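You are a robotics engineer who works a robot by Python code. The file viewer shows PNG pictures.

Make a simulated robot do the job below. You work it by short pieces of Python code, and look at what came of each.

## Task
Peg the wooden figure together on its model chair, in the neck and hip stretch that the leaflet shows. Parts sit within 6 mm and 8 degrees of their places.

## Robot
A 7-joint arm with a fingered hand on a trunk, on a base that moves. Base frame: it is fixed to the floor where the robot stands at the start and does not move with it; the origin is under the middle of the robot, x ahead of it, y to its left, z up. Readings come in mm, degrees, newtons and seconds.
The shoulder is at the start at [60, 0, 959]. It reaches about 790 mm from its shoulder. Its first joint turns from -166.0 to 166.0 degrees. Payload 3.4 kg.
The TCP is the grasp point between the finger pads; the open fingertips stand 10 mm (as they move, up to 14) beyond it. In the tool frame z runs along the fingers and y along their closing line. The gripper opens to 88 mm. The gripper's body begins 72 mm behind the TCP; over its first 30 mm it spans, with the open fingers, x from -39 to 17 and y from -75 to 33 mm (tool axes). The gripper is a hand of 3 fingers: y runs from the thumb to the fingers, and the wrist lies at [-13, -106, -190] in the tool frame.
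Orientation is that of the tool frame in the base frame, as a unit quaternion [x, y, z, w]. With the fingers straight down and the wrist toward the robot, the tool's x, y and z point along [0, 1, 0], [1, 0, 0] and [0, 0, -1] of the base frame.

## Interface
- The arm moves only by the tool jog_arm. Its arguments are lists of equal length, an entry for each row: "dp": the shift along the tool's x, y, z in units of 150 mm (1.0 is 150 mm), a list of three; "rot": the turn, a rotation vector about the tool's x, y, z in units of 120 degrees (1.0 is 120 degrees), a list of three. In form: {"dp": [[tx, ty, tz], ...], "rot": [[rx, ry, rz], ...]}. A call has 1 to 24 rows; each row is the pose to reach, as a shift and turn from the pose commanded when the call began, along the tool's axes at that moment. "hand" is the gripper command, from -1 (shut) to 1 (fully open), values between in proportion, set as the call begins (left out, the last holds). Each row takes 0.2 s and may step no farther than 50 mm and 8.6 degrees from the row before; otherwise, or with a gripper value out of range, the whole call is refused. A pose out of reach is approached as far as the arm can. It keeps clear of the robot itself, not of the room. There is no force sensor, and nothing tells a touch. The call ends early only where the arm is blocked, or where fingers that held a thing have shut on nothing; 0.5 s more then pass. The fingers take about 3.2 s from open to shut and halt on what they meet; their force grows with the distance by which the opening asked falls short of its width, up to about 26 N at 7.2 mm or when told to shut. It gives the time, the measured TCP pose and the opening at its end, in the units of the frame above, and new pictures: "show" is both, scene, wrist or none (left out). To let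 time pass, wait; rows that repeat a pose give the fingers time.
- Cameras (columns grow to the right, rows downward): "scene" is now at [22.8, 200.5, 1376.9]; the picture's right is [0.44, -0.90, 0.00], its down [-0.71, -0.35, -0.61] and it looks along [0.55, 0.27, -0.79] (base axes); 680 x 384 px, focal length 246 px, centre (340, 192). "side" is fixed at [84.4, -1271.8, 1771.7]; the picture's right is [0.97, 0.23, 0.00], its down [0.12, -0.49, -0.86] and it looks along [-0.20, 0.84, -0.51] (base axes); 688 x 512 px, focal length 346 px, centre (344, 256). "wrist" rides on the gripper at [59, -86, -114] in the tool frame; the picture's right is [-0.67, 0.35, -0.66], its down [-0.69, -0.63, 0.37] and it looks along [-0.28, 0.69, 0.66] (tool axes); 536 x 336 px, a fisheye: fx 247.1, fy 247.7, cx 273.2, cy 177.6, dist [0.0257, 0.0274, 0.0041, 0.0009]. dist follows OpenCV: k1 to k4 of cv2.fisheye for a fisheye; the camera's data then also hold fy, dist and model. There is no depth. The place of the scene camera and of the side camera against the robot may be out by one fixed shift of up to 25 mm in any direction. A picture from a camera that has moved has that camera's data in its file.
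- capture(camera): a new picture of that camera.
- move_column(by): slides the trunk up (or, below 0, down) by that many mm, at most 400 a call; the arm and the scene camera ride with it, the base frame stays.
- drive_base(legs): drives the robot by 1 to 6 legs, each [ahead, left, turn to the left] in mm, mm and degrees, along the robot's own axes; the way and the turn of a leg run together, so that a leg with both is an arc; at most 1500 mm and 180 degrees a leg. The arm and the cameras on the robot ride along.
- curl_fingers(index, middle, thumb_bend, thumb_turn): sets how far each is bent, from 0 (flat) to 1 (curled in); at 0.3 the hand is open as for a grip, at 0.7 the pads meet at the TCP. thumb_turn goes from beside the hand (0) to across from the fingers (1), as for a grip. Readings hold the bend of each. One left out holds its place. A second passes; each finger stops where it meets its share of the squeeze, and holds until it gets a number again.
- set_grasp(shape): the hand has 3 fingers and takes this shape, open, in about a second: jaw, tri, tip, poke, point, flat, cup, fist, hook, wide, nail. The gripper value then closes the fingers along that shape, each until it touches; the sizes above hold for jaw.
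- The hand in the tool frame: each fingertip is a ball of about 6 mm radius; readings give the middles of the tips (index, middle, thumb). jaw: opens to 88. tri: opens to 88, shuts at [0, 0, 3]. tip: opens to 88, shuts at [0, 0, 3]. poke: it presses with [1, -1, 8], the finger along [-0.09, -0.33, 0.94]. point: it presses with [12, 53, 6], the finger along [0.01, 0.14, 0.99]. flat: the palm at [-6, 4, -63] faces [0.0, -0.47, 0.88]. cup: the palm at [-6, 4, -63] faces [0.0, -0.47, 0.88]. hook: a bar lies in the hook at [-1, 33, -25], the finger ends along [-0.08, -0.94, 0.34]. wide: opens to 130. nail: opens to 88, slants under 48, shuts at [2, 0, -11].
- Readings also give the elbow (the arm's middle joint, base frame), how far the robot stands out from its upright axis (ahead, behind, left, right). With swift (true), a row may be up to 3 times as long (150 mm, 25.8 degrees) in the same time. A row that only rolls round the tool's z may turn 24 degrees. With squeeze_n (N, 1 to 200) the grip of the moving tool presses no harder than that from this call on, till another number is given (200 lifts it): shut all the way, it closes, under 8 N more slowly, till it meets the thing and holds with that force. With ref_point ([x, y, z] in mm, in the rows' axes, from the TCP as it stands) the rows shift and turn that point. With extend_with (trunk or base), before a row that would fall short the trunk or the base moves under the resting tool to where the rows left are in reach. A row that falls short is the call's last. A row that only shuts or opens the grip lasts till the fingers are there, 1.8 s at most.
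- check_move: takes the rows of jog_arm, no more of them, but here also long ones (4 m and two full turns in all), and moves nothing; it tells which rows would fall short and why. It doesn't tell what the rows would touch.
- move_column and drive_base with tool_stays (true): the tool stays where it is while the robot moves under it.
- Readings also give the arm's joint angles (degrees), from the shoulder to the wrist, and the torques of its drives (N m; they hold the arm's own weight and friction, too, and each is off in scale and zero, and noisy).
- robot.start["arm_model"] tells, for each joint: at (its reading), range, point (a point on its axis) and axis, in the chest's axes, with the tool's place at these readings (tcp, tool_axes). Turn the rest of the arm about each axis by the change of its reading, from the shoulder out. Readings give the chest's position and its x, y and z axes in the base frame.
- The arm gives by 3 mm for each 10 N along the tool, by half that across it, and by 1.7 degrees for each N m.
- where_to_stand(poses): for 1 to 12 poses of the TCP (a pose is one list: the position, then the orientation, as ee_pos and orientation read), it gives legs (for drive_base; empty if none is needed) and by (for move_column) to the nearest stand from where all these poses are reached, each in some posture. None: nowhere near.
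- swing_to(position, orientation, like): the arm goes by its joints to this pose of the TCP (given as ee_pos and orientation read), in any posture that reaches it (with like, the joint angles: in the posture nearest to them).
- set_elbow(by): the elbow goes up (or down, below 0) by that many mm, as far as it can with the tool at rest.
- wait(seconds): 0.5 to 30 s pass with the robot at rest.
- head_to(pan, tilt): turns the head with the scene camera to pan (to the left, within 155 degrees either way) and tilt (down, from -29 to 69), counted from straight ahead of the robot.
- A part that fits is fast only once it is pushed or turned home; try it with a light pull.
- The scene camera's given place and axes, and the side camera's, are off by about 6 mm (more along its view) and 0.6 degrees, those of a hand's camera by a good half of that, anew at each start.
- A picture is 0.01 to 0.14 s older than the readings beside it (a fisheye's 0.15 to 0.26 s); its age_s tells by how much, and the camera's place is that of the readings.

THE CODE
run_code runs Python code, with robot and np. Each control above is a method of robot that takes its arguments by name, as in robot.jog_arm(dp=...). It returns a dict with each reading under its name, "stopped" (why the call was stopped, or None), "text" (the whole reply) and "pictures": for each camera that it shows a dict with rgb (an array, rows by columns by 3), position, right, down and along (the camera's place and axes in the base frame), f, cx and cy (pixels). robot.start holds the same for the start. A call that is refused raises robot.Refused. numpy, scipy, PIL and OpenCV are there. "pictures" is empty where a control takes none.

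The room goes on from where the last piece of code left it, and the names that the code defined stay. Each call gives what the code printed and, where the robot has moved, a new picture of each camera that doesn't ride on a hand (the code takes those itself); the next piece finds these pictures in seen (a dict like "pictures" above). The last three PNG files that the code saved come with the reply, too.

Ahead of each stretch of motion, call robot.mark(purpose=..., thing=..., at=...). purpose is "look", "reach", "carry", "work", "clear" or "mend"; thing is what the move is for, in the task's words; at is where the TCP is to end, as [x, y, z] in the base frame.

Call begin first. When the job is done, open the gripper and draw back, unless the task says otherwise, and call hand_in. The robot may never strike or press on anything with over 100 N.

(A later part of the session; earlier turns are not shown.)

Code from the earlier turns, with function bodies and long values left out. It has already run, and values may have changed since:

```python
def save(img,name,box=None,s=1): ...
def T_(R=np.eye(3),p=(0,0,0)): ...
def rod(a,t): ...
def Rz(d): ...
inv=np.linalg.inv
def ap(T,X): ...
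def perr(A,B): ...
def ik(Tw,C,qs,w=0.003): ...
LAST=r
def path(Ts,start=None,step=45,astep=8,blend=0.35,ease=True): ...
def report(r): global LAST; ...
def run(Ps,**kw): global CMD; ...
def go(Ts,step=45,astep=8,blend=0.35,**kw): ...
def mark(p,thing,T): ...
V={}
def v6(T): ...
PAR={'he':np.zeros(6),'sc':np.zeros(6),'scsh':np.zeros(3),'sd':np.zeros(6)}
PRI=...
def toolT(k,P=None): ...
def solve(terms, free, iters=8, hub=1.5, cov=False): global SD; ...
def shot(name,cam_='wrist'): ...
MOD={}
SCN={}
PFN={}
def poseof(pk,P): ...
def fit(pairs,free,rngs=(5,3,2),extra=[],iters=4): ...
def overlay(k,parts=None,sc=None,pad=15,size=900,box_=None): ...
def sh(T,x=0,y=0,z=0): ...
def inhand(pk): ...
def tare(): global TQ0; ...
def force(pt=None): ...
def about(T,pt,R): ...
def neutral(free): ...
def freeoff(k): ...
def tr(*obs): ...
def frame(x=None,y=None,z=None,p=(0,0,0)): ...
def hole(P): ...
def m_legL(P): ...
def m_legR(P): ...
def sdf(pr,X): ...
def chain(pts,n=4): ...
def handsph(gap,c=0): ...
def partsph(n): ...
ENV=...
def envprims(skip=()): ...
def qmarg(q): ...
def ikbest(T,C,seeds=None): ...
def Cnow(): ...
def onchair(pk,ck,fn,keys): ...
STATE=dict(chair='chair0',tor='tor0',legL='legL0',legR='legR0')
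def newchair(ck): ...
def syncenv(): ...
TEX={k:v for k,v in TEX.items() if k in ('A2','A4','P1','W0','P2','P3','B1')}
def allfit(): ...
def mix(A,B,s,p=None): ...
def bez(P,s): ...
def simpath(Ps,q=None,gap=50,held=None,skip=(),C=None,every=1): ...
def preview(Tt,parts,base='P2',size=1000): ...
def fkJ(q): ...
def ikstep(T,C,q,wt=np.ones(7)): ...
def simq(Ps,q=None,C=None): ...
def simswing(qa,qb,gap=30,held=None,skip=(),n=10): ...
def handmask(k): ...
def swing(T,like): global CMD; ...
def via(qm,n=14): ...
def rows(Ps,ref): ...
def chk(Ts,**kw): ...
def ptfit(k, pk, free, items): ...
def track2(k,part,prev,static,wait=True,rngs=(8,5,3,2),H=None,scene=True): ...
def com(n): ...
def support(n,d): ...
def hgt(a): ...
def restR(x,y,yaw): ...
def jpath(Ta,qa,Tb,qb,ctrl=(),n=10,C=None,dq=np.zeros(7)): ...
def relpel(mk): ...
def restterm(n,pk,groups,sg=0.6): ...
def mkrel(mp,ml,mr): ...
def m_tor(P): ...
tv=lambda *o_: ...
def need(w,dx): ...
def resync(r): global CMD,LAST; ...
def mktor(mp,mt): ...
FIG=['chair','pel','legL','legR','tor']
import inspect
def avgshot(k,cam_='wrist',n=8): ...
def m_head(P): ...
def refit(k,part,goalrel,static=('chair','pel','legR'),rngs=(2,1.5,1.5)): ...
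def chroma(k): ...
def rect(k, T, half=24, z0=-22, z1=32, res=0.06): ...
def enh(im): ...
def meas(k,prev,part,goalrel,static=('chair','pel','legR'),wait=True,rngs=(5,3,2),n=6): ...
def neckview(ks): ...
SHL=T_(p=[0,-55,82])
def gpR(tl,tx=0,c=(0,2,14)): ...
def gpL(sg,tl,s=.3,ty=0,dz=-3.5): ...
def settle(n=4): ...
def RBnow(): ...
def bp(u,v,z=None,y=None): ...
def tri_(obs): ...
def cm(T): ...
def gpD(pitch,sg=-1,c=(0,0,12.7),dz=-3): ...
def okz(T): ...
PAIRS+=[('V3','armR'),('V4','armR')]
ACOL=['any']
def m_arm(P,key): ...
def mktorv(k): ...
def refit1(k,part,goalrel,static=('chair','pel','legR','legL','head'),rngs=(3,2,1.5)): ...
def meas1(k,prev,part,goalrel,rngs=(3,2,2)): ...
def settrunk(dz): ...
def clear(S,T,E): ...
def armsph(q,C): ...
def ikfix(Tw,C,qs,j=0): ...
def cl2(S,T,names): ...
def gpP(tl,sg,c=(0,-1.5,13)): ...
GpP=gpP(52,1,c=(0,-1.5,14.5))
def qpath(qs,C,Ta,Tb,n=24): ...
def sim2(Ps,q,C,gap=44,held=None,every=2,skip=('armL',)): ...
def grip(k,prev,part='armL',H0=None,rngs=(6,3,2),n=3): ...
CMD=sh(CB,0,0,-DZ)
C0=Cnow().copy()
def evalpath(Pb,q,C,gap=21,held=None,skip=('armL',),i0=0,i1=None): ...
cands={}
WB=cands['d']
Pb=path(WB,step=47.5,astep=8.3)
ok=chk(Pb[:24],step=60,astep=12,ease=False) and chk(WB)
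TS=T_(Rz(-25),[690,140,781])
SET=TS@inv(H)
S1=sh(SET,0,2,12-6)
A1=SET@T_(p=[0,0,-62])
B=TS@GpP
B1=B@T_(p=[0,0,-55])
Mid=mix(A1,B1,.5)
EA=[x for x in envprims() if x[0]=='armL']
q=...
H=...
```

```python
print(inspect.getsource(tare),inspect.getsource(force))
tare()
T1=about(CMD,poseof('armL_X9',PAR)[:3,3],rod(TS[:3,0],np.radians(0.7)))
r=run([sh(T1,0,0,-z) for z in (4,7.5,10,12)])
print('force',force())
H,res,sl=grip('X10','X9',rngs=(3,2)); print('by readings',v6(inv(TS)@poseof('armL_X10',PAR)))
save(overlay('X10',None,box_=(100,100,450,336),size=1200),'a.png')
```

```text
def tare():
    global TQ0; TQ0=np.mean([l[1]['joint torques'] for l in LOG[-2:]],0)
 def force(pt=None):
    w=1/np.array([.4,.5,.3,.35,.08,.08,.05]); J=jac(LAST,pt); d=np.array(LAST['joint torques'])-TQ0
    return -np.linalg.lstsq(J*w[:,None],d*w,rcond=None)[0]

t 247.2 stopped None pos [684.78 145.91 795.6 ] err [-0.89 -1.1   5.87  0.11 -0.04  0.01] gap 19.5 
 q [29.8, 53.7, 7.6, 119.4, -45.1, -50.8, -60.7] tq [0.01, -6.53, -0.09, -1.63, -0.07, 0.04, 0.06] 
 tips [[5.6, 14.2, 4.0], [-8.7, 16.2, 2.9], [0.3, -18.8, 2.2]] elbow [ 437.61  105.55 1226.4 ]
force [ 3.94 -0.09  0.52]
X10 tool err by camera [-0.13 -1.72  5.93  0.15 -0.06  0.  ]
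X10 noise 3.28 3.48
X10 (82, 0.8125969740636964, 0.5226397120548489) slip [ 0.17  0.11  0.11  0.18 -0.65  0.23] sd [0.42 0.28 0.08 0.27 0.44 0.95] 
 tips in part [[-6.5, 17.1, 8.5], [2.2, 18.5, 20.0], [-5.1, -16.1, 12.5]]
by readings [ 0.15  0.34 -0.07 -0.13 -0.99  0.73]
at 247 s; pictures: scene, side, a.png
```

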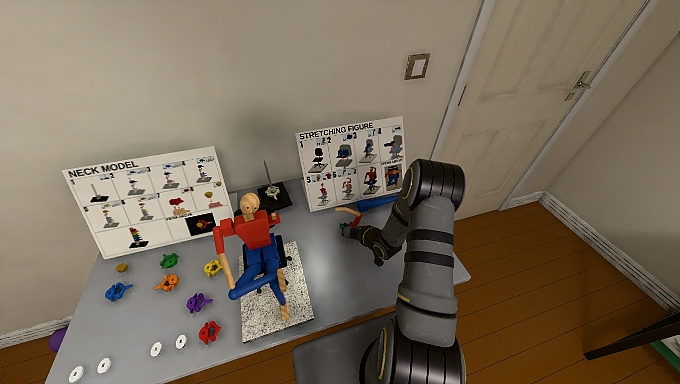

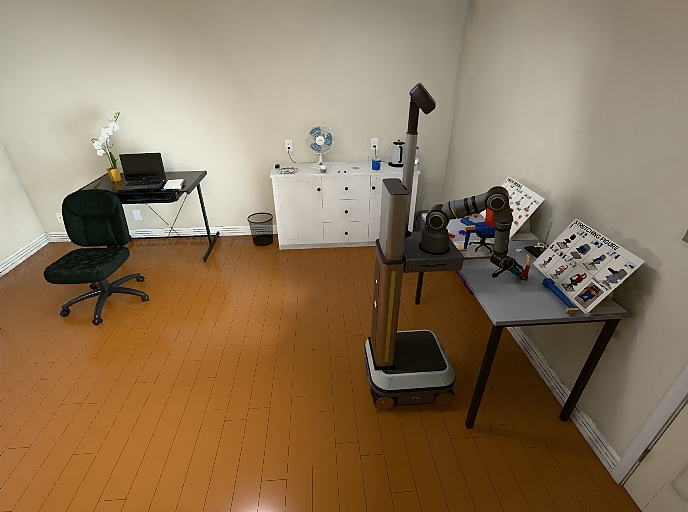

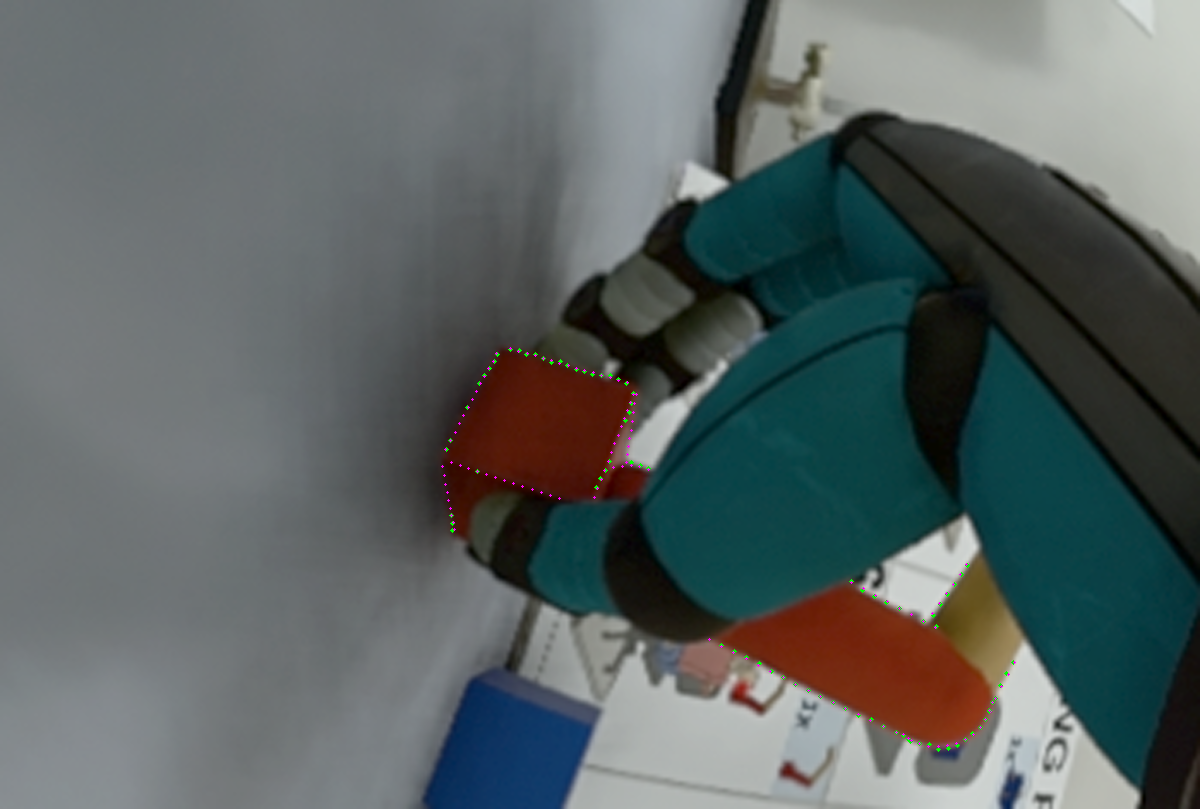

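```python
r=run([CMD],hand=-0.12)
H,res,sl=grip('X11','X10',rngs=(4,3,2)); print('by readings',v6(inv(TS)@poseof('armL_X11',PAR)))
save(overlay('X11',None,box_=(100,100,450,336),size=1200),'a.png')
# everything relative to the commanded pose, so the posture's offset cancels
TSc=CMD@H; yaw=np.degrees(np.arctan2(TSc[1,0],TSc[0,0])); TSc=T_(Rz(yaw),TSc[:3,3]); print(TSc[:3,3],yaw)
EA=[('armL',inv(TSc),MOD['armL'](PAR))]
A1=CMD@T_(p=[0,0,-55]); B=TSc@GpP; B1=B@T_(p=[0,0,-62])
M1=mix(A1,B1,.33); M1[:3,3]=ap(TSc,[-62,-45,58]); M2=mix(A1,B1,.72); M2[:3,3]=ap(TSc,[-34,-70,62])
W_=[A1,M1,M2,B1]; Pr=[CMD@T_(p=[0,0,-8])]+path(W_,step=30,astep=8.4,start=CMD@T_(p=[0,0,-8])); q=np.array(LAST['joint angles'])
for T in Pr:
    q,e=ikstep(T,C0,q); print(ap(inv(TSc),T[:3,3]).round(),q.round(),round(e,1),clear(handsph(38),T,EA)[0],clear(handsph(50),T,EA)[0])
chk(W_+[B])
```

```text
t 248.6 stopped None pos [684.9  145.98 792.2 ] err [-0.76 -1.04  2.47  0.15  0.06  0.01] gap 36.5 
 q [29.8, 54.0, 7.5, 119.3, -45.0, -50.8, -60.8] tq [-0.41, -8.47, 0.71, -2.59, -0.01, -0.44, 0.01] 
 tips [[4.9, 24.4, 4.7], [-10.3, 25.2, 2.8], [-0.2, -25.8, 3.0]] elbow [ 434.04  105.22 1225.1 ]
X11 tool err by camera [-1.11 -0.1   3.03  0.23  0.06 -0.03]
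X11 noise 7.6 5.47
X11 (78, 1.2158165457511274, 0.5635864421619174) slip [-0.28 -0.74  1.99 -0.65  2.46 -0.59] sd [0.59 0.44 0.1  0.3  0.51 0.67] 
 tips in part [[-5.6, 27.8, 7.0], [2.5, 27.9, 20.0], [-4.3, -22.6, 9.7]]
by readings [-1.77  0.66 -1.   -0.78  1.61  0.11]
[689.8 141.4 777. ] -24.88149041747968
[-12.   3.  18.] [ 30.  53.   8. 121. -44. -51. -62.] 0.0 1.9 7.9
[-25.   3.  29.] [ 30.  50.   8. 125. -43. -52. -63.] 0.0 6.4 11.1
[-45.   2.  46.] [ 30.  45.   8. 131. -42. -53. -64.] 0.0 27.9 30.0
[-51.  -6.  50.] [ 33.  44.   9. 133. -45. -53. -55.] 0.0 33.8 36.7
[-53. -16.  52.] [ 37.  43.  10. 133. -48. -52. -47.] 0.0 29.1 31.2
[-56. -25.  54.] [ 40.  42.  11. 133. -52. -51. -37.] 0.0 26.1 26.5
[-58. -34.  56.] [ 43.  42.  11. 133. -55. -50. -28.] 0.0 25.0 23.4
[-59. -42.  57.] [ 46.  42.  12. 132. -59. -49. -19.] 0.0 24.4 21.0
[-57. -48.  58.] [ 49.  42.  13. 131. -62. -49.  -9.] 0.0 23.6 18.8
[-53. -53.  59.] [ 51.  43.  13. 129. -64. -48.   1.] 0.0 21.5 16.9
[-49. -57.  60.] [ 52.  44.  14. 127. -67. -47.  11.] 0.0 20.8 16.9
[-44. -61.  61.] [ 54.  45.  14. 125. -70. -46.  20.] 0.0 21.4 15.6
[-39. -65.  61.] [ 55.  46.  15. 123. -72. -46.  30.] 0.0 21.1 15.8
[-34. -67.  61.] [ 56.  47.  15. 120. -74. -45.  39.] 0.0 20.8 16.8
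[-27. -66.  61.] [ 57.  49.  16. 118. -75. -45.  48.] 0.0 20.0 17.7
[-19. -62.  59.] [ 57.  51.  16. 116. -76. -44.  57.] 0.0 19.1 18.9
[-11. -58.  58.] [ 57.  53.  17. 114. -77. -43.  65.] 0.0 20.1 22.0
[ -3. -54.  56.] [ 57.  54.  18. 111. -77. -42.  74.] 0.0 23.2 26.7
[  1. -52.  56.] [ 57.  55.  18. 110. -77. -42.  78.] 0.0 25.3 29.5
20 rows: every row is in reach
at 249 s; pictures: scene, side, a.png
```

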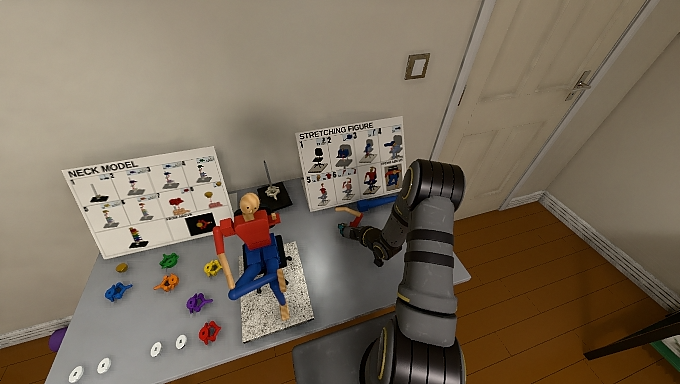

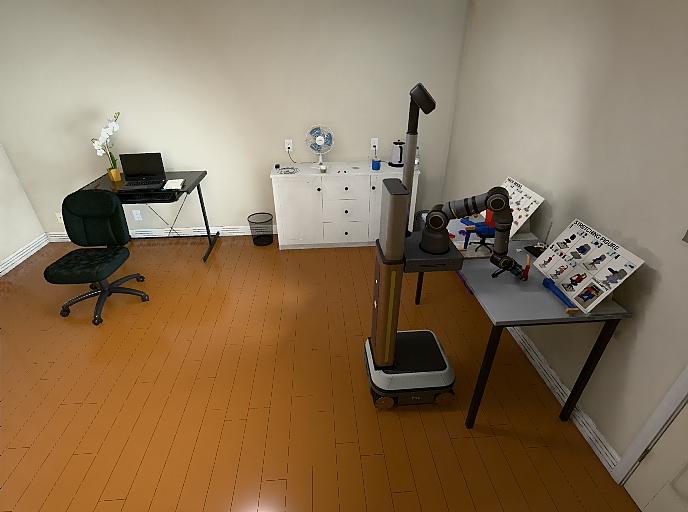

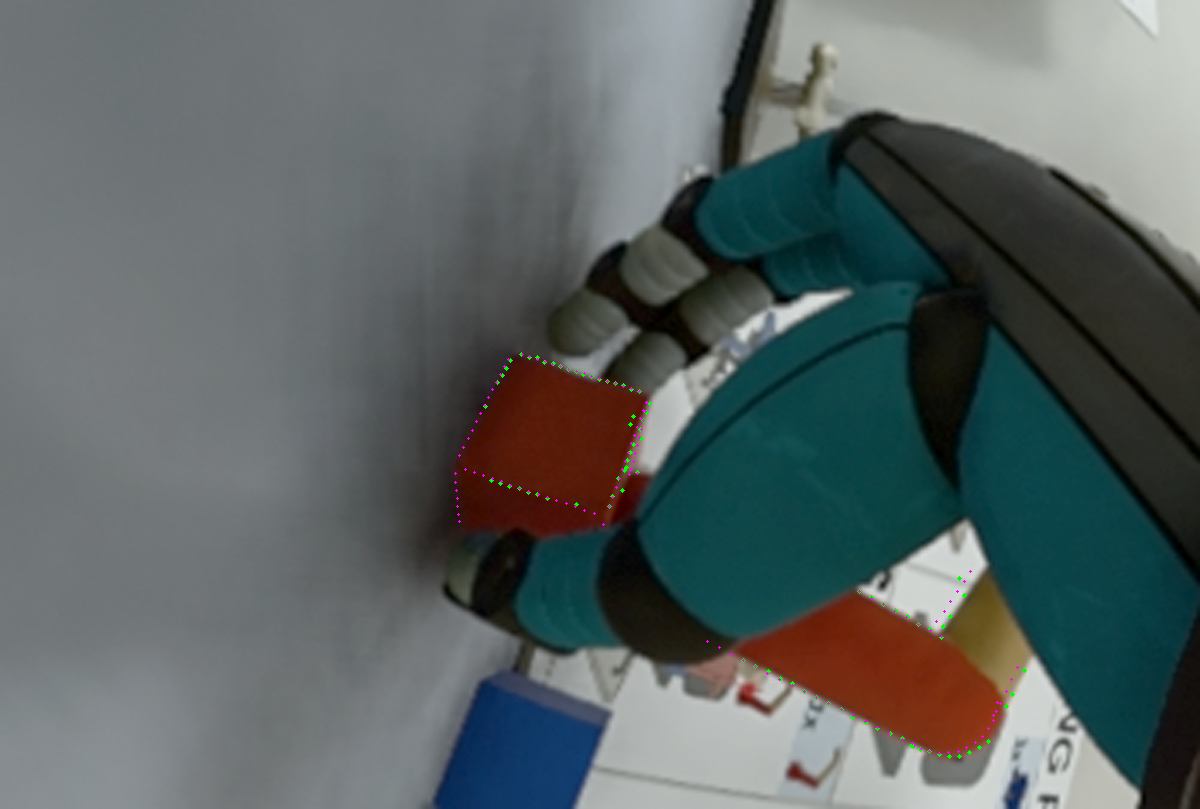

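```python
s0=CMD@T_(p=[0,-2.2,-3]); A1=CMD@T_(p=[0,-3,-55])
Pr=[s0]+path([A1,M1,M2,B1],step=30,astep=8.4,start=s0)
mark('reach','left arm',B)
r=run(Pr,hand=0.07)
settle(6); shot('Y1'); avgshot('Y1',n=4); shot('SY1','scene')
PAR['armLs']=np.array([689.,141,-25,781]); PRI['armLs']=(PAR['armLs'].copy(),np.array([10,10,10,.7]))
PFN['armLs']=(lambda P:T_(Rz(P['armLs'][2]),P['armLs'][[0,1,3]]),['armLs']); STATE['armL']='armLs'
SCN['Y1']=dict(STATE); SCN['SY1']=dict(STATE)
print(fit([('Y1',n) for n in FIG],['v_Y1'],(5,3,2)),fit([('SY1',n) for n in FIG],['v_SY1'],(3,2)))
print(fit([(k,n) for k in ('Y1','SY1') for n in FIG+['armL']],['v_Y1','v_SY1','armLs'],(6,4,3,2)),PAR['armLs'],perr(toolT('Y1'),CMD))
save(overlay('Y1',None,box_=(0,0,536,336),size=1400),'a.png')
```

```text
t 253.0 stopped None pos [668.72  93.62 835.9 ] err [-0.2  -0.37  3.2  -0.02  0.13 -0.07] gap 45.2 
 q [56.5, 54.9, 17.8, 110.4, -77.5, -41.7, 78.7] tq [-0.02, -8.21, 1.42, -3.39, 0.01, -0.5, 0.01] 
 tips [[5.1, 29.4, 3.8], [-10.0, 29.2, 3.4], [0.8, -30.2, 3.2]] elbow [ 370.1    30.21 1222.2 ]
Y1 tool err by camera [-0.36 -0.77  2.14  0.1   0.19 -0.1 ]
Y1 noise 1.08 0.97
Traceback (most recent call last):
  File "code160", line 10, in <module>
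    print(fit([('Y1',n) for n in FIG],['v_Y1'],(5,3,2)),fit([('SY1',n) for n in FIG],['v_SY1'],(3,2)))
          ~~~^^^^^^^^^^^^^^^^^^^^^^^^^^^^^^^^^^^^^^^^^^
  File "code15", line 160, in fit
    for rg in rngs: res=solve([eterm(k,n,rg) for k,n in pairs]+extra,free,iters,hub=max(1.5,rg*.8))
                        ~~~~~^^^^^^^^^^^^^^^^^^^^^^^^^^^^^^^^^^^^^^^^^^^^^^^^^^^^^^^^^^^^^^^^^^^^^^
  File "code13", line 50, in solve
    r=np.concatenate(rs); Cv=inv(H); sd=np.sqrt(np.diag(Cv))
ValueError: need at least one array to concatenate
at 253 s; pictures: scene, side
```

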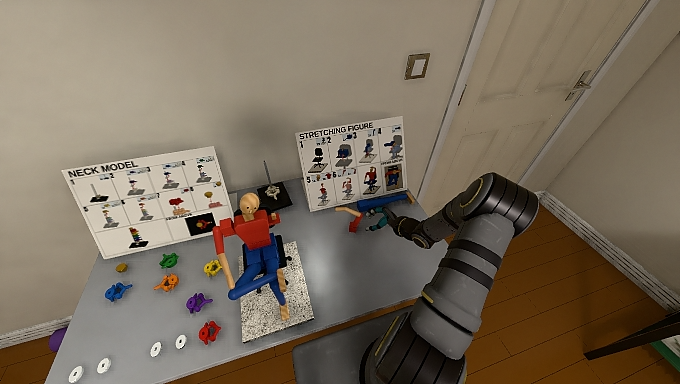

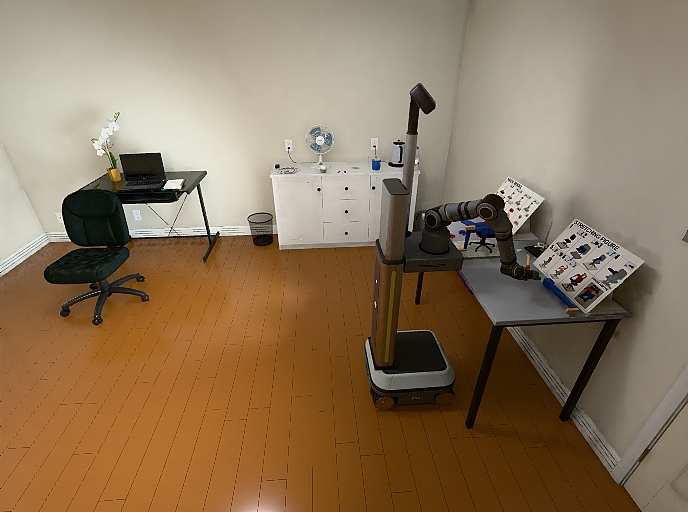

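```python
SCN['Y1']={'armL':'armLs'}; ACOL[0]='wood'
print(fit([('SY1',n) for n in FIG],['v_SY1'],(3,2)))
print(fit([('Y1','armL'),('SY1','armL')],['v_Y1','armLs'],(6,4,3,2)),PAR['armLs'],perr(toolT('Y1'),CMD))
TS=poseof('armLs',PAR); ENV['armL']=TS
e=perr(toolT('Y1'),CMD)[:3]; B=TS@GpP; Bc=sh(B,*(-e))
EA=[x for x in envprims() if x[0]=='armL']
print([clear(handsph(45),mix(toolT('Y1'),B,s),EA)[0] for s in np.linspace(0,1,8)], ap(GpP,V['Y1']['tips']).round(1).tolist())
save(overlay('Y1',None,box_=(0,0,536,336),size=1400),'a.png')
```

```text
(316, 0.8327680114405801, 0.3849390243037043)
(217, 0.6612667477011567, 0.35014065004837513) [690.18 140.75 -25.52 780.67] [ 0.12 -0.6   3.21 -0.21  0.02 -0.07]
[27.8, 23.8, 20.0, 16.7, 10.5, 6.9, 6.8, 6.8] [[30.4, 3.2, 19.2], [30.2, -6.4, 7.6], [-29.2, 0.1, 16.2]]
at 253 s; pictures: a.png
```

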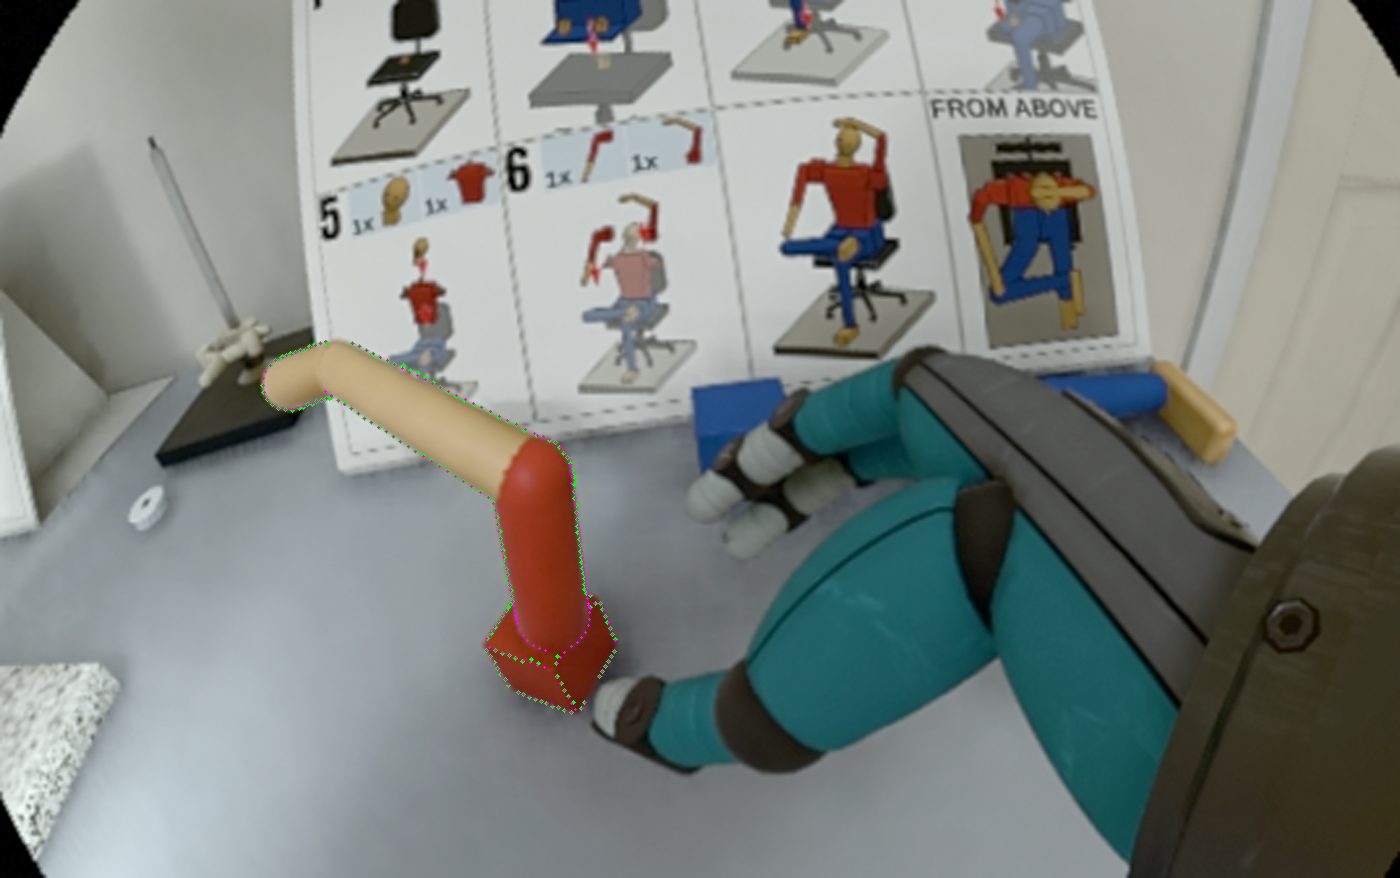

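```python
PAIRS+=[('Y1','armL'),('SY1','armL'),('X2','armL'),('X3','armL'),('X4','armL'),('X7','armL')]
GpP=gpP(52,1,c=(1.5,-1.2,15.2)); B=TS@GpP; Bc=sh(B,*(-e))
mark('reach','left arm',Bc)
r=go([Bc],step=20)
settle(6); shot('Y2'); avgshot('Y2',n=4); SCN['Y2']={'armL':'armLs'}
print(fit([('Y2','armL')],['v_Y2'],(6,4,3,2)),perr(toolT('Y2'),CMD)); print('tool vs wanted',v6(inv(B)@toolT('Y2')))
print('tips in part',ap(inv(TS)@toolT('Y2'),V['Y2']['tips']).round(1).tolist())
save(overlay('Y2',None,box_=(0,0,536,336),size=1400),'a.png')
```

```text
t 254.3 stopped None pos [690.62 136.59 797.1 ] err [-0.56 -1.3   1.41  0.06  0.05  0.09] gap 45.2 
 q [51.1, 62.8, 20.0, 107.8, -65.1, -39.8, 67.3] tq [-0.59, -8.5, 2.26, -2.85, 0.03, -0.44, -0.05] 
 tips [[5.1, 29.4, 3.8], [-10.0, 29.2, 3.4], [0.8, -30.2, 3.2]] elbow [ 398.45   31.55 1189.5 ]
Y2 tool err by camera [-0.61 -1.04  2.43  0.15  0.09  0.06]
Y2 noise 1.2 0.96
(235, 0.7349927982749118, 0.40647869541931925) [-1.2  -5.14  5.    0.17  0.2   0.01]
tool vs wanted [-1.46  0.77 -4.77  0.17  0.07  0.19]
tips in part [[32.7, -1.2, 21.6], [32.4, -10.8, 9.9], [-26.9, -4.3, 18.8]]
at 254 s; pictures: scene, side, a.png
```

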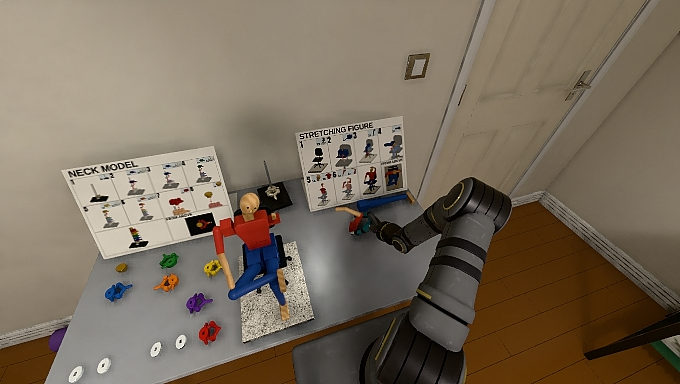

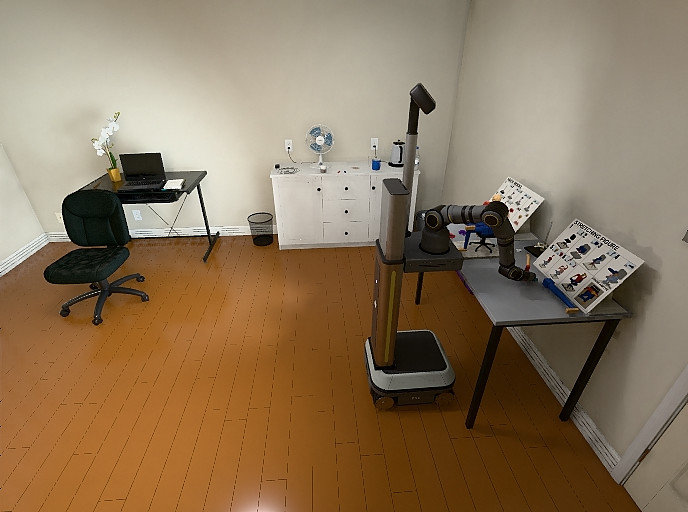

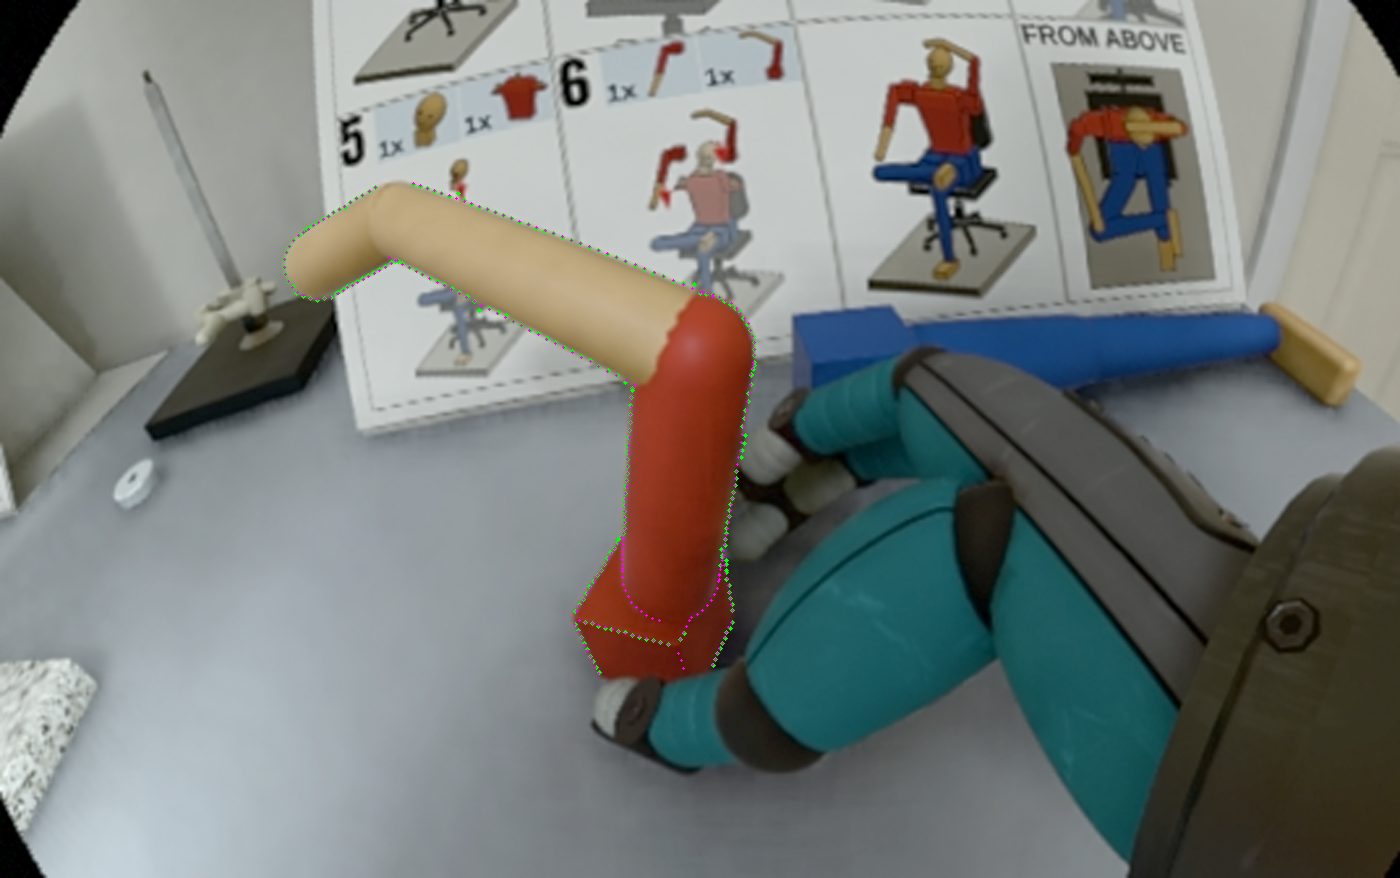

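```python
report(robot.wait(seconds=.5))
shot('Y2'); avgshot('Y2',n=4)
print(fit([('Y2','armL')],['v_Y2'],(6,4,3,2)),perr(toolT('Y2'),CMD)); print('tool vs wanted',v6(inv(B)@toolT('Y2')))
print('tips in part',ap(inv(TS)@toolT('Y2'),V['Y2']['tips']).round(1).tolist())
```

```text
t 254.8 stopped None pos [690.46 136.75 796.9 ] err [-0.72 -1.14  1.21  0.06  0.05  0.09] gap 45.2 
 q [51.1, 62.9, 20.0, 107.8, -65.0, -39.9, 67.1] tq [-0.33, -8.43, 1.77, -2.57, -0.03, -0.46, -0.04] 
 tips [[5.1, 29.4, 3.8], [-10.0, 29.2, 3.4], [0.8, -30.2, 3.2]] elbow [ 398.45   31.55 1189.5 ]
Y2 tool err by camera [-0.71 -0.89  2.14  0.12  0.08  0.04]
Y2 noise 5.18 5.97
(242, 0.7743311554961596, 0.4161010553254697) [ 0.26 -1.31  2.23  0.14  0.22 -0.05]
tool vs wanted [-1.13  0.44  0.15  0.12  0.03  0.24]
tips in part [[32.4, 2.9, 18.8], [32.1, -6.7, 7.1], [-27.3, -0.2, 16.0]]
at 255 s; pictures: scene, side
```

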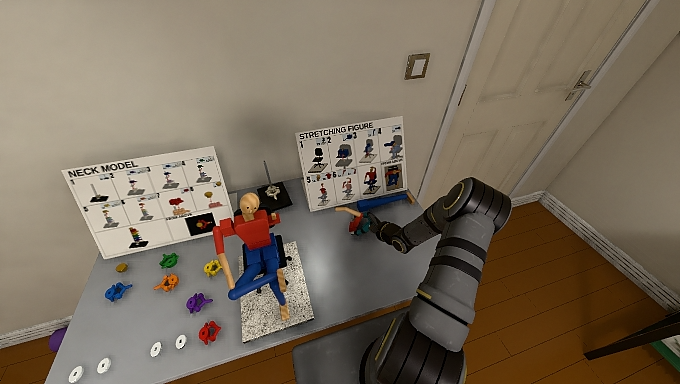

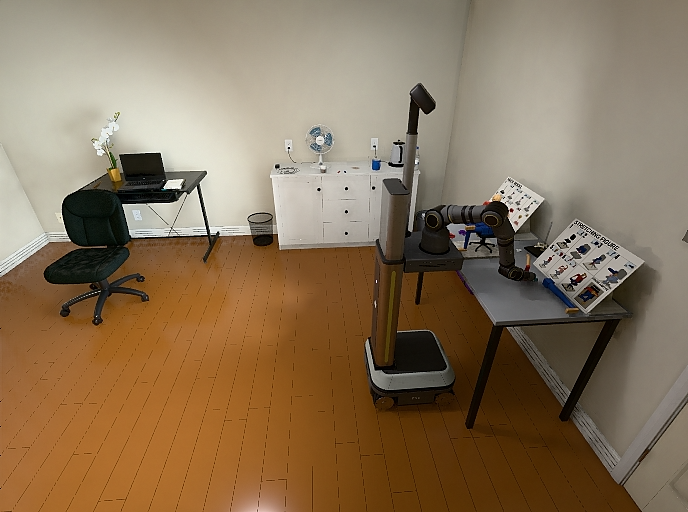

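```python
_settle=settle
PAIRS+=[('Y2','armL')]
r=run([CMD],hand=-1,squeeze_n=10)
H,res,sl=grip('Y3',None,H0=inv(toolT('Y2'))@TS)
save(overlay('Y3',None,box_=(50,30,450,336),size=1000),'a.png')
syncenv(); goalAL=ENV['tor']@SHL; PUT=goalAL@inv(H); b2=sh(PUT,0,-3,31)
WB=[sh(CMD,0,0,35)]+[T_(mix(CMD,b2,s)[:3,:3],bez([CMD[:3,3]+[0,0,35],[685,150,1000],[640,280,1140],b2[:3,3]],s)) for s in np.linspace(0,1,11)[1:]]
Pb=path(WB); print(len(Pb)); sim2(Pb,LAST['joint angles'],Cnow(),gap=23,held=('armL',H),every=1); chk(WB+[sh(PUT,0,0,-3)])
```

```text
t 256.4 stopped None pos [690.46 136.75 796.9 ] err [-0.72 -1.14  1.21  0.06  0.05  0.09] gap 22.0 
 q [51.1, 62.8, 20.0, 107.8, -65.0, -39.9, 67.1] tq [-0.34, -8.71, 1.86, -2.58, -0.02, -0.47, 0.0] 
 tips [[5.6, 14.5, 3.5], [-8.4, 16.8, 3.8], [-0.1, -19.2, 2.1]] elbow [ 398.45   31.55 1189.5 ]
Y3 tool err by camera [-0.83 -0.85  2.22  0.13  0.09  0.03]
Y3 noise 3.06 4.28
Y3 (236, 0.777883708817477, 0.41549013407925295) slip [-0.87  0.17  0.13  0.01 -0.12  1.08] sd [0.15 0.08 0.05 0.05 0.09 0.11] 
 tips in part [[18.4, 2.5, 19.3], [20.5, -6.0, 8.0], [-15.4, -1.5, 15.9]]
11
0 [691. 138. 822.] [ 52.  58.  21. 111. -65. -39.  69.] 0.0 hand [145. 410.  26.  47.] arm [100. 106.  72. 144.] ('part', array([325., 600.,  24.,  73.]))
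1 [689. 143. 866.] [ 53.  49.  23. 116. -70. -37.  76.] 0.0 hand [149. 412.  70.  76.] arm [100. 106. 116. 167.] ('part', array([324., 599.,  68.,  89.]))
2 [685. 153. 909.] [ 55.  41.  26. 119. -76. -36.  85.] 0.0 hand [160. 412. 113. 114.] arm [100. 106. 159. 195.] ('part', array([322., 596., 111., 101.]))
3 [680. 168. 951.] [ 55.  32.  28. 122. -82. -37.  95.] 0.0 hand [176. 411. 155. 116.] arm [100. 106. 200. 227.] ('part', array([317., 591., 152., 115.]))
4 [673. 188. 990.] [ 55.  23.  30. 125. -87. -38. 104.] 0.0 hand [195. 409. 194. 104.] arm [100. 106. 239. 260.] ('part', array([312., 585., 192., 103.]))
5 [ 665.  214. 1025.] [ 55.  15.  32. 127. -91. -40. 113.] 0.0 hand [215. 406. 209. 102.] arm [100. 106. 275. 294.] ('part', array([310., 578., 206.,  94.]))
6 [ 655.  244. 1056.] [ 54.   7.  34. 128. -94. -43. 121.] 0.0 hand [236. 404. 213. 104.] arm [100. 106. 302. 229.] ('part', array([310., 569., 210.,  90.]))
7 [ 645.  281. 1079.] [ 52.   1.  37. 129. -94. -44. 127.] 0.0 hand [253. 402. 218. 100.] arm [100. 106. 302. 202.] ('part', array([309., 559., 219.,  85.]))
8 [ 634.  322. 1089.] [ 49.  -3.  39. 131. -93. -45. 130.] 0.0 hand [260. 400. 225.  70.] arm [ 96. 106. 302. 169.] ('part', array([304., 549., 231.,  57.]))
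9 [ 624.  364. 1082.] [ 46.  -3.  43. 132. -89. -42. 128.] 0.0 hand [254. 400. 225.  39.] arm [ 94. 106. 302. 133.] ('part', array([293., 540., 236.,  27.]))
10 [ 619.  384. 1073.] [ 44.  -1.  45. 133. -87. -40. 125.] 0.0 hand [248. 401. 222.  25.] arm [ 97. 106. 302. 114.] ('part', array([285., 537., 236.,  14.]))
12 rows: every row is in reach
at 256 s; pictures: scene, side, a.png
```

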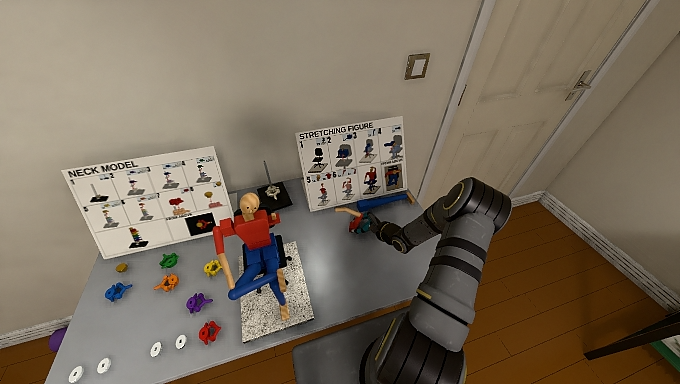

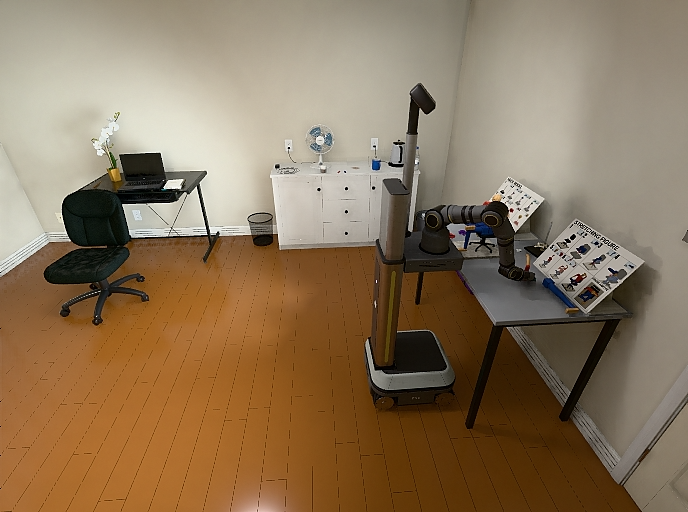

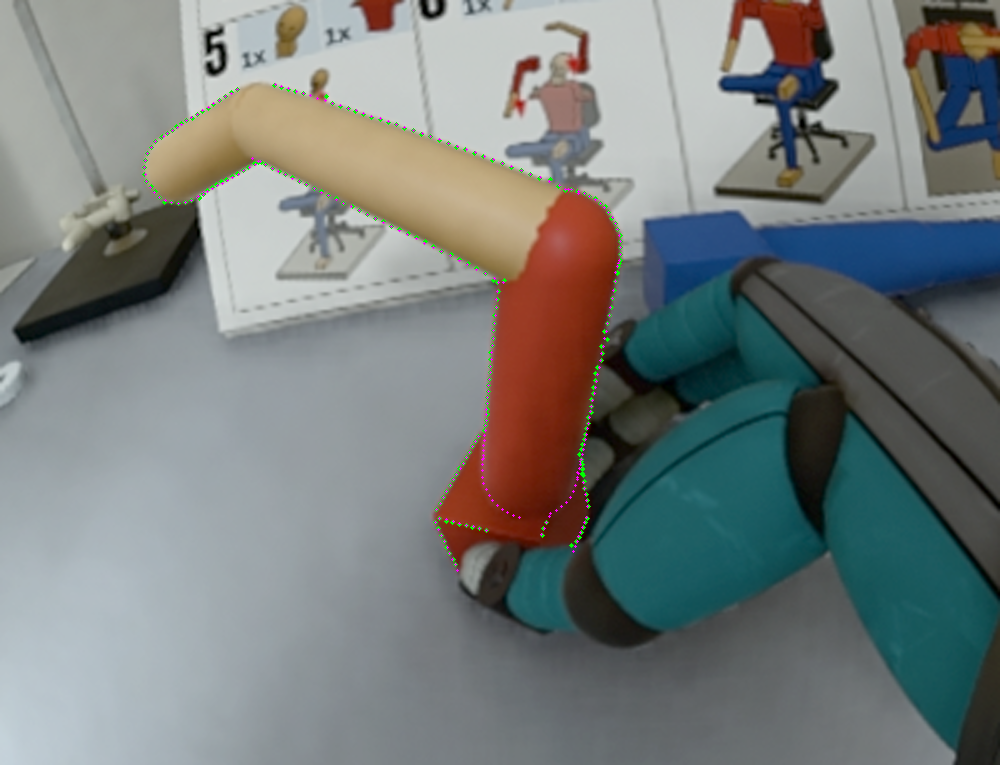

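```python
mark('carry','left arm',PUT)
r=go(WB,step=38)
if r['stopped'] is None:
    SCN['Y3']=dict(STATE); SCN['Y3']['armL']='armL_Y3'
    Tp=track2('Y4','armL','Y3',FIG,wait=True,rngs=(6,4,3,2))
    print('offset',v6(inv(goalAL)@Tp))
    save(overlay('Y4',None,box_=(0,0,536,336),size=1500),'b.png')
    save(overlay('SY4',['armL','tor','head']),'c.png')
```

```text
t 259.6 stopped None pos [ 617.64  382.53 1075.9 ] err [-1.72 -1.35  2.67 -0.14 -0.12  0.17] gap 19.7 
 q [40.5, -2.0, 40.9, 132.2, -88.0, -40.3, 126.1] tq [-0.53, -3.19, -0.28, -5.67, 0.64, -0.32, -0.04] 
 tips [[5.6, 14.5, 3.5], [-8.4, 16.8, 3.8], [0.1, -20.6, 3.0]] elbow [ 261.48  219.39 1358.7 ]
t 260.1 stopped None pos [ 617.23  382.24 1075.5 ] err [-2.13 -1.64  2.27 -0.13 -0.05  0.03] gap 19.7 
 q [40.5, -2.0, 40.8, 132.4, -87.9, -40.4, 125.9] tq [-0.29, -3.25, -0.4, -6.14, 0.48, -0.29, -0.01] 
 tips [[5.6, 14.5, 3.5], [-8.4, 16.8, 3.8], [0.1, -20.6, 3.0]] elbow [ 261.13  222.23 1360.7 ]
Y4 tool err by camera [-1.23 -1.46  2.54 -0.04 -0.07 -0.  ]
part fit (236, 0.8322983446390195, 0.46638802169470517) slip [ 0.17  0.48  0.04 -0.35 -0.16  0.45] sd [0.17 0.09 0.05 0.05 0.1  0.11] 
view fit (407, 1.1217300907058356, 0.5879959902794654) tool err [-2.93 -0.01  2.99 -0.05 -0.19  0.21] sd [0.19 0.19 0.2  0.06 0.06 0.05]
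with scene (281, 0.7919532219351989, 0.4451379363185585) [ 0.02  0.   -0.    0.   -0.    0.01]
tips in part [[18.3, 1.7, 19.2], [20.3, -6.6, 7.9], [-16.9, -1.1, 15.5]]
offset [-2.93 -2.31 34.01 -0.4  -0.35  0.66]
at 260 s; pictures: scene, side, b.png, c.png
```

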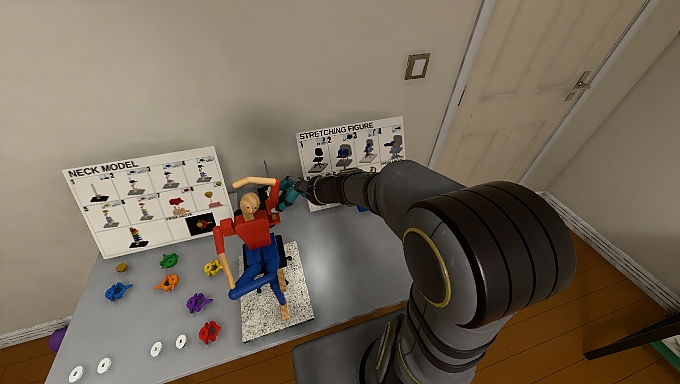

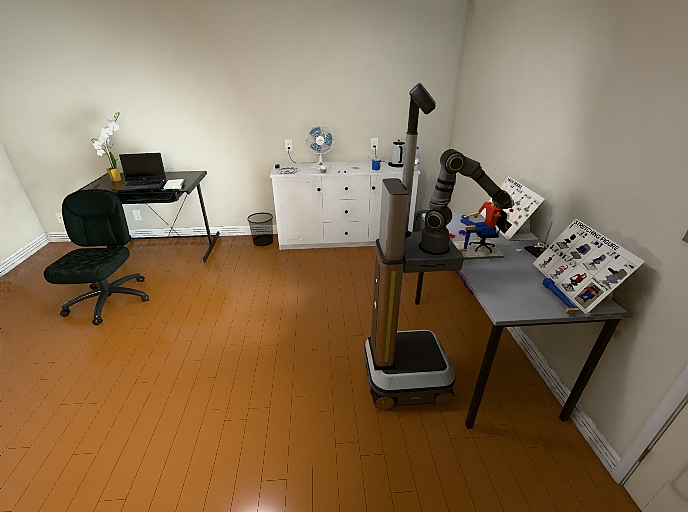

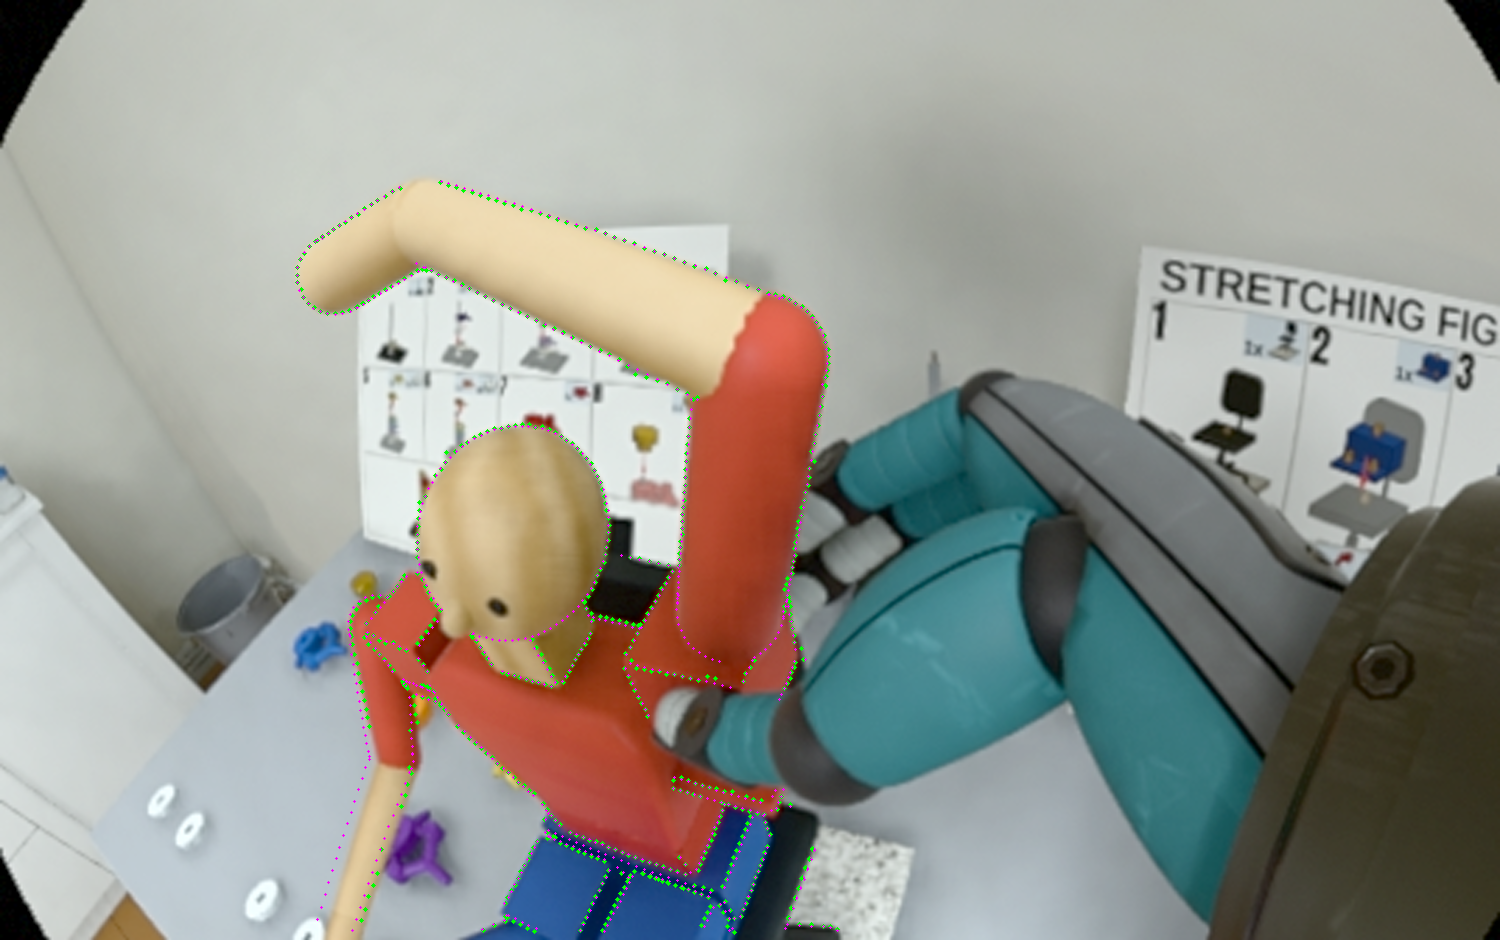

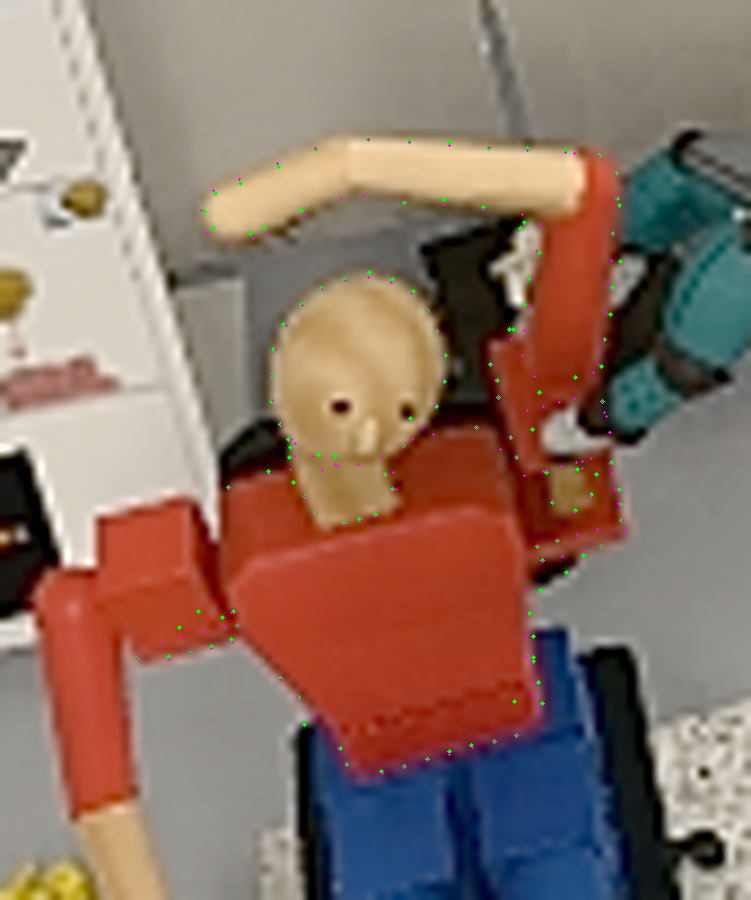

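```python
avgshot('Y4',n=6); avgshot('SY4','scene',n=4)
ks=['SX2','SV12','SY1','SY4','Y4']
print(fit([('SX2',n) for n in FIG],['v_SX2'],(4,3,2)),PAR['v_SX2'])
print(fit([(k,n) for k in ks for n in FIG],['v_'+k for k in ks]+['m_tor4','m_head','m_armR','m_legR4','m_legL4'],(5,3,2,2),[TEX['Y4']]))
for n in ['m_pel4','m_legL4','m_legR4','m_tor4','m_head','m_armR']: print(n,PAR[n],SD[n])
print('rel',v6(inv(poseof(STATE['tor'],PAR)@SHL)@poseof('armL_Y4',PAR)),perr(toolT('Y4'),CMD))
g0=(PAR['g_armL'].copy(),PAR['g_sh'].copy())
prL=[p for p in PAIRS if p[1]=='armL']+[('Y4','armL'),('SY4','armL')]
for k in ['U2','X3','Y1']: PRI['v_'+k]=(np.zeros(6),np.array([4,4,4,.6,.6,.6]))
print(fit(prL,['v_U1','v_U2','h_armL_U3','h_armL_U4','armL0','g_armL','v_Y1','v_Y2','armLs','armLd2','v_X3','h_armL_X4','h_armL_X7','h_armL_Y4'],(2,2)))
print(PAR['g_armL']-g0[0],PAR['g_armL'])
syncenv(); goalAL=ENV['tor']@SHL
print('rel',v6(inv(goalAL)@poseof('armL_Y4',PAR)),ap(inv(inhand('armL_Y4')),V['Y4']['tips']).round(1).tolist())
save(overlay('Y4',None,box_=(100,130,340,336),size=1500),'b.png')
save(overlay('SX2',None,size=1200),'a.png')
```

```text
Y4 noise 6.59 1.11
SY4 noise 1.08 0.92
(473, 0.8259282986833095, 0.3851652160199904) [ 0.43 -0.52 -0.44 -0.07 -0.05 -0.14]
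(1858, 0.6910352452593033, 0.28797658928040504)
Traceback (most recent call last):
  File "code166", line 6, in <module>
    for n in ['m_pel4','m_legL4','m_legR4','m_tor4','m_head','m_armR']: print(n,PAR[n],SD[n])
                                                                                       ~~^^^
KeyError: 'm_pel4'
at 260 s; pictures: none, as the robot has not moved
```

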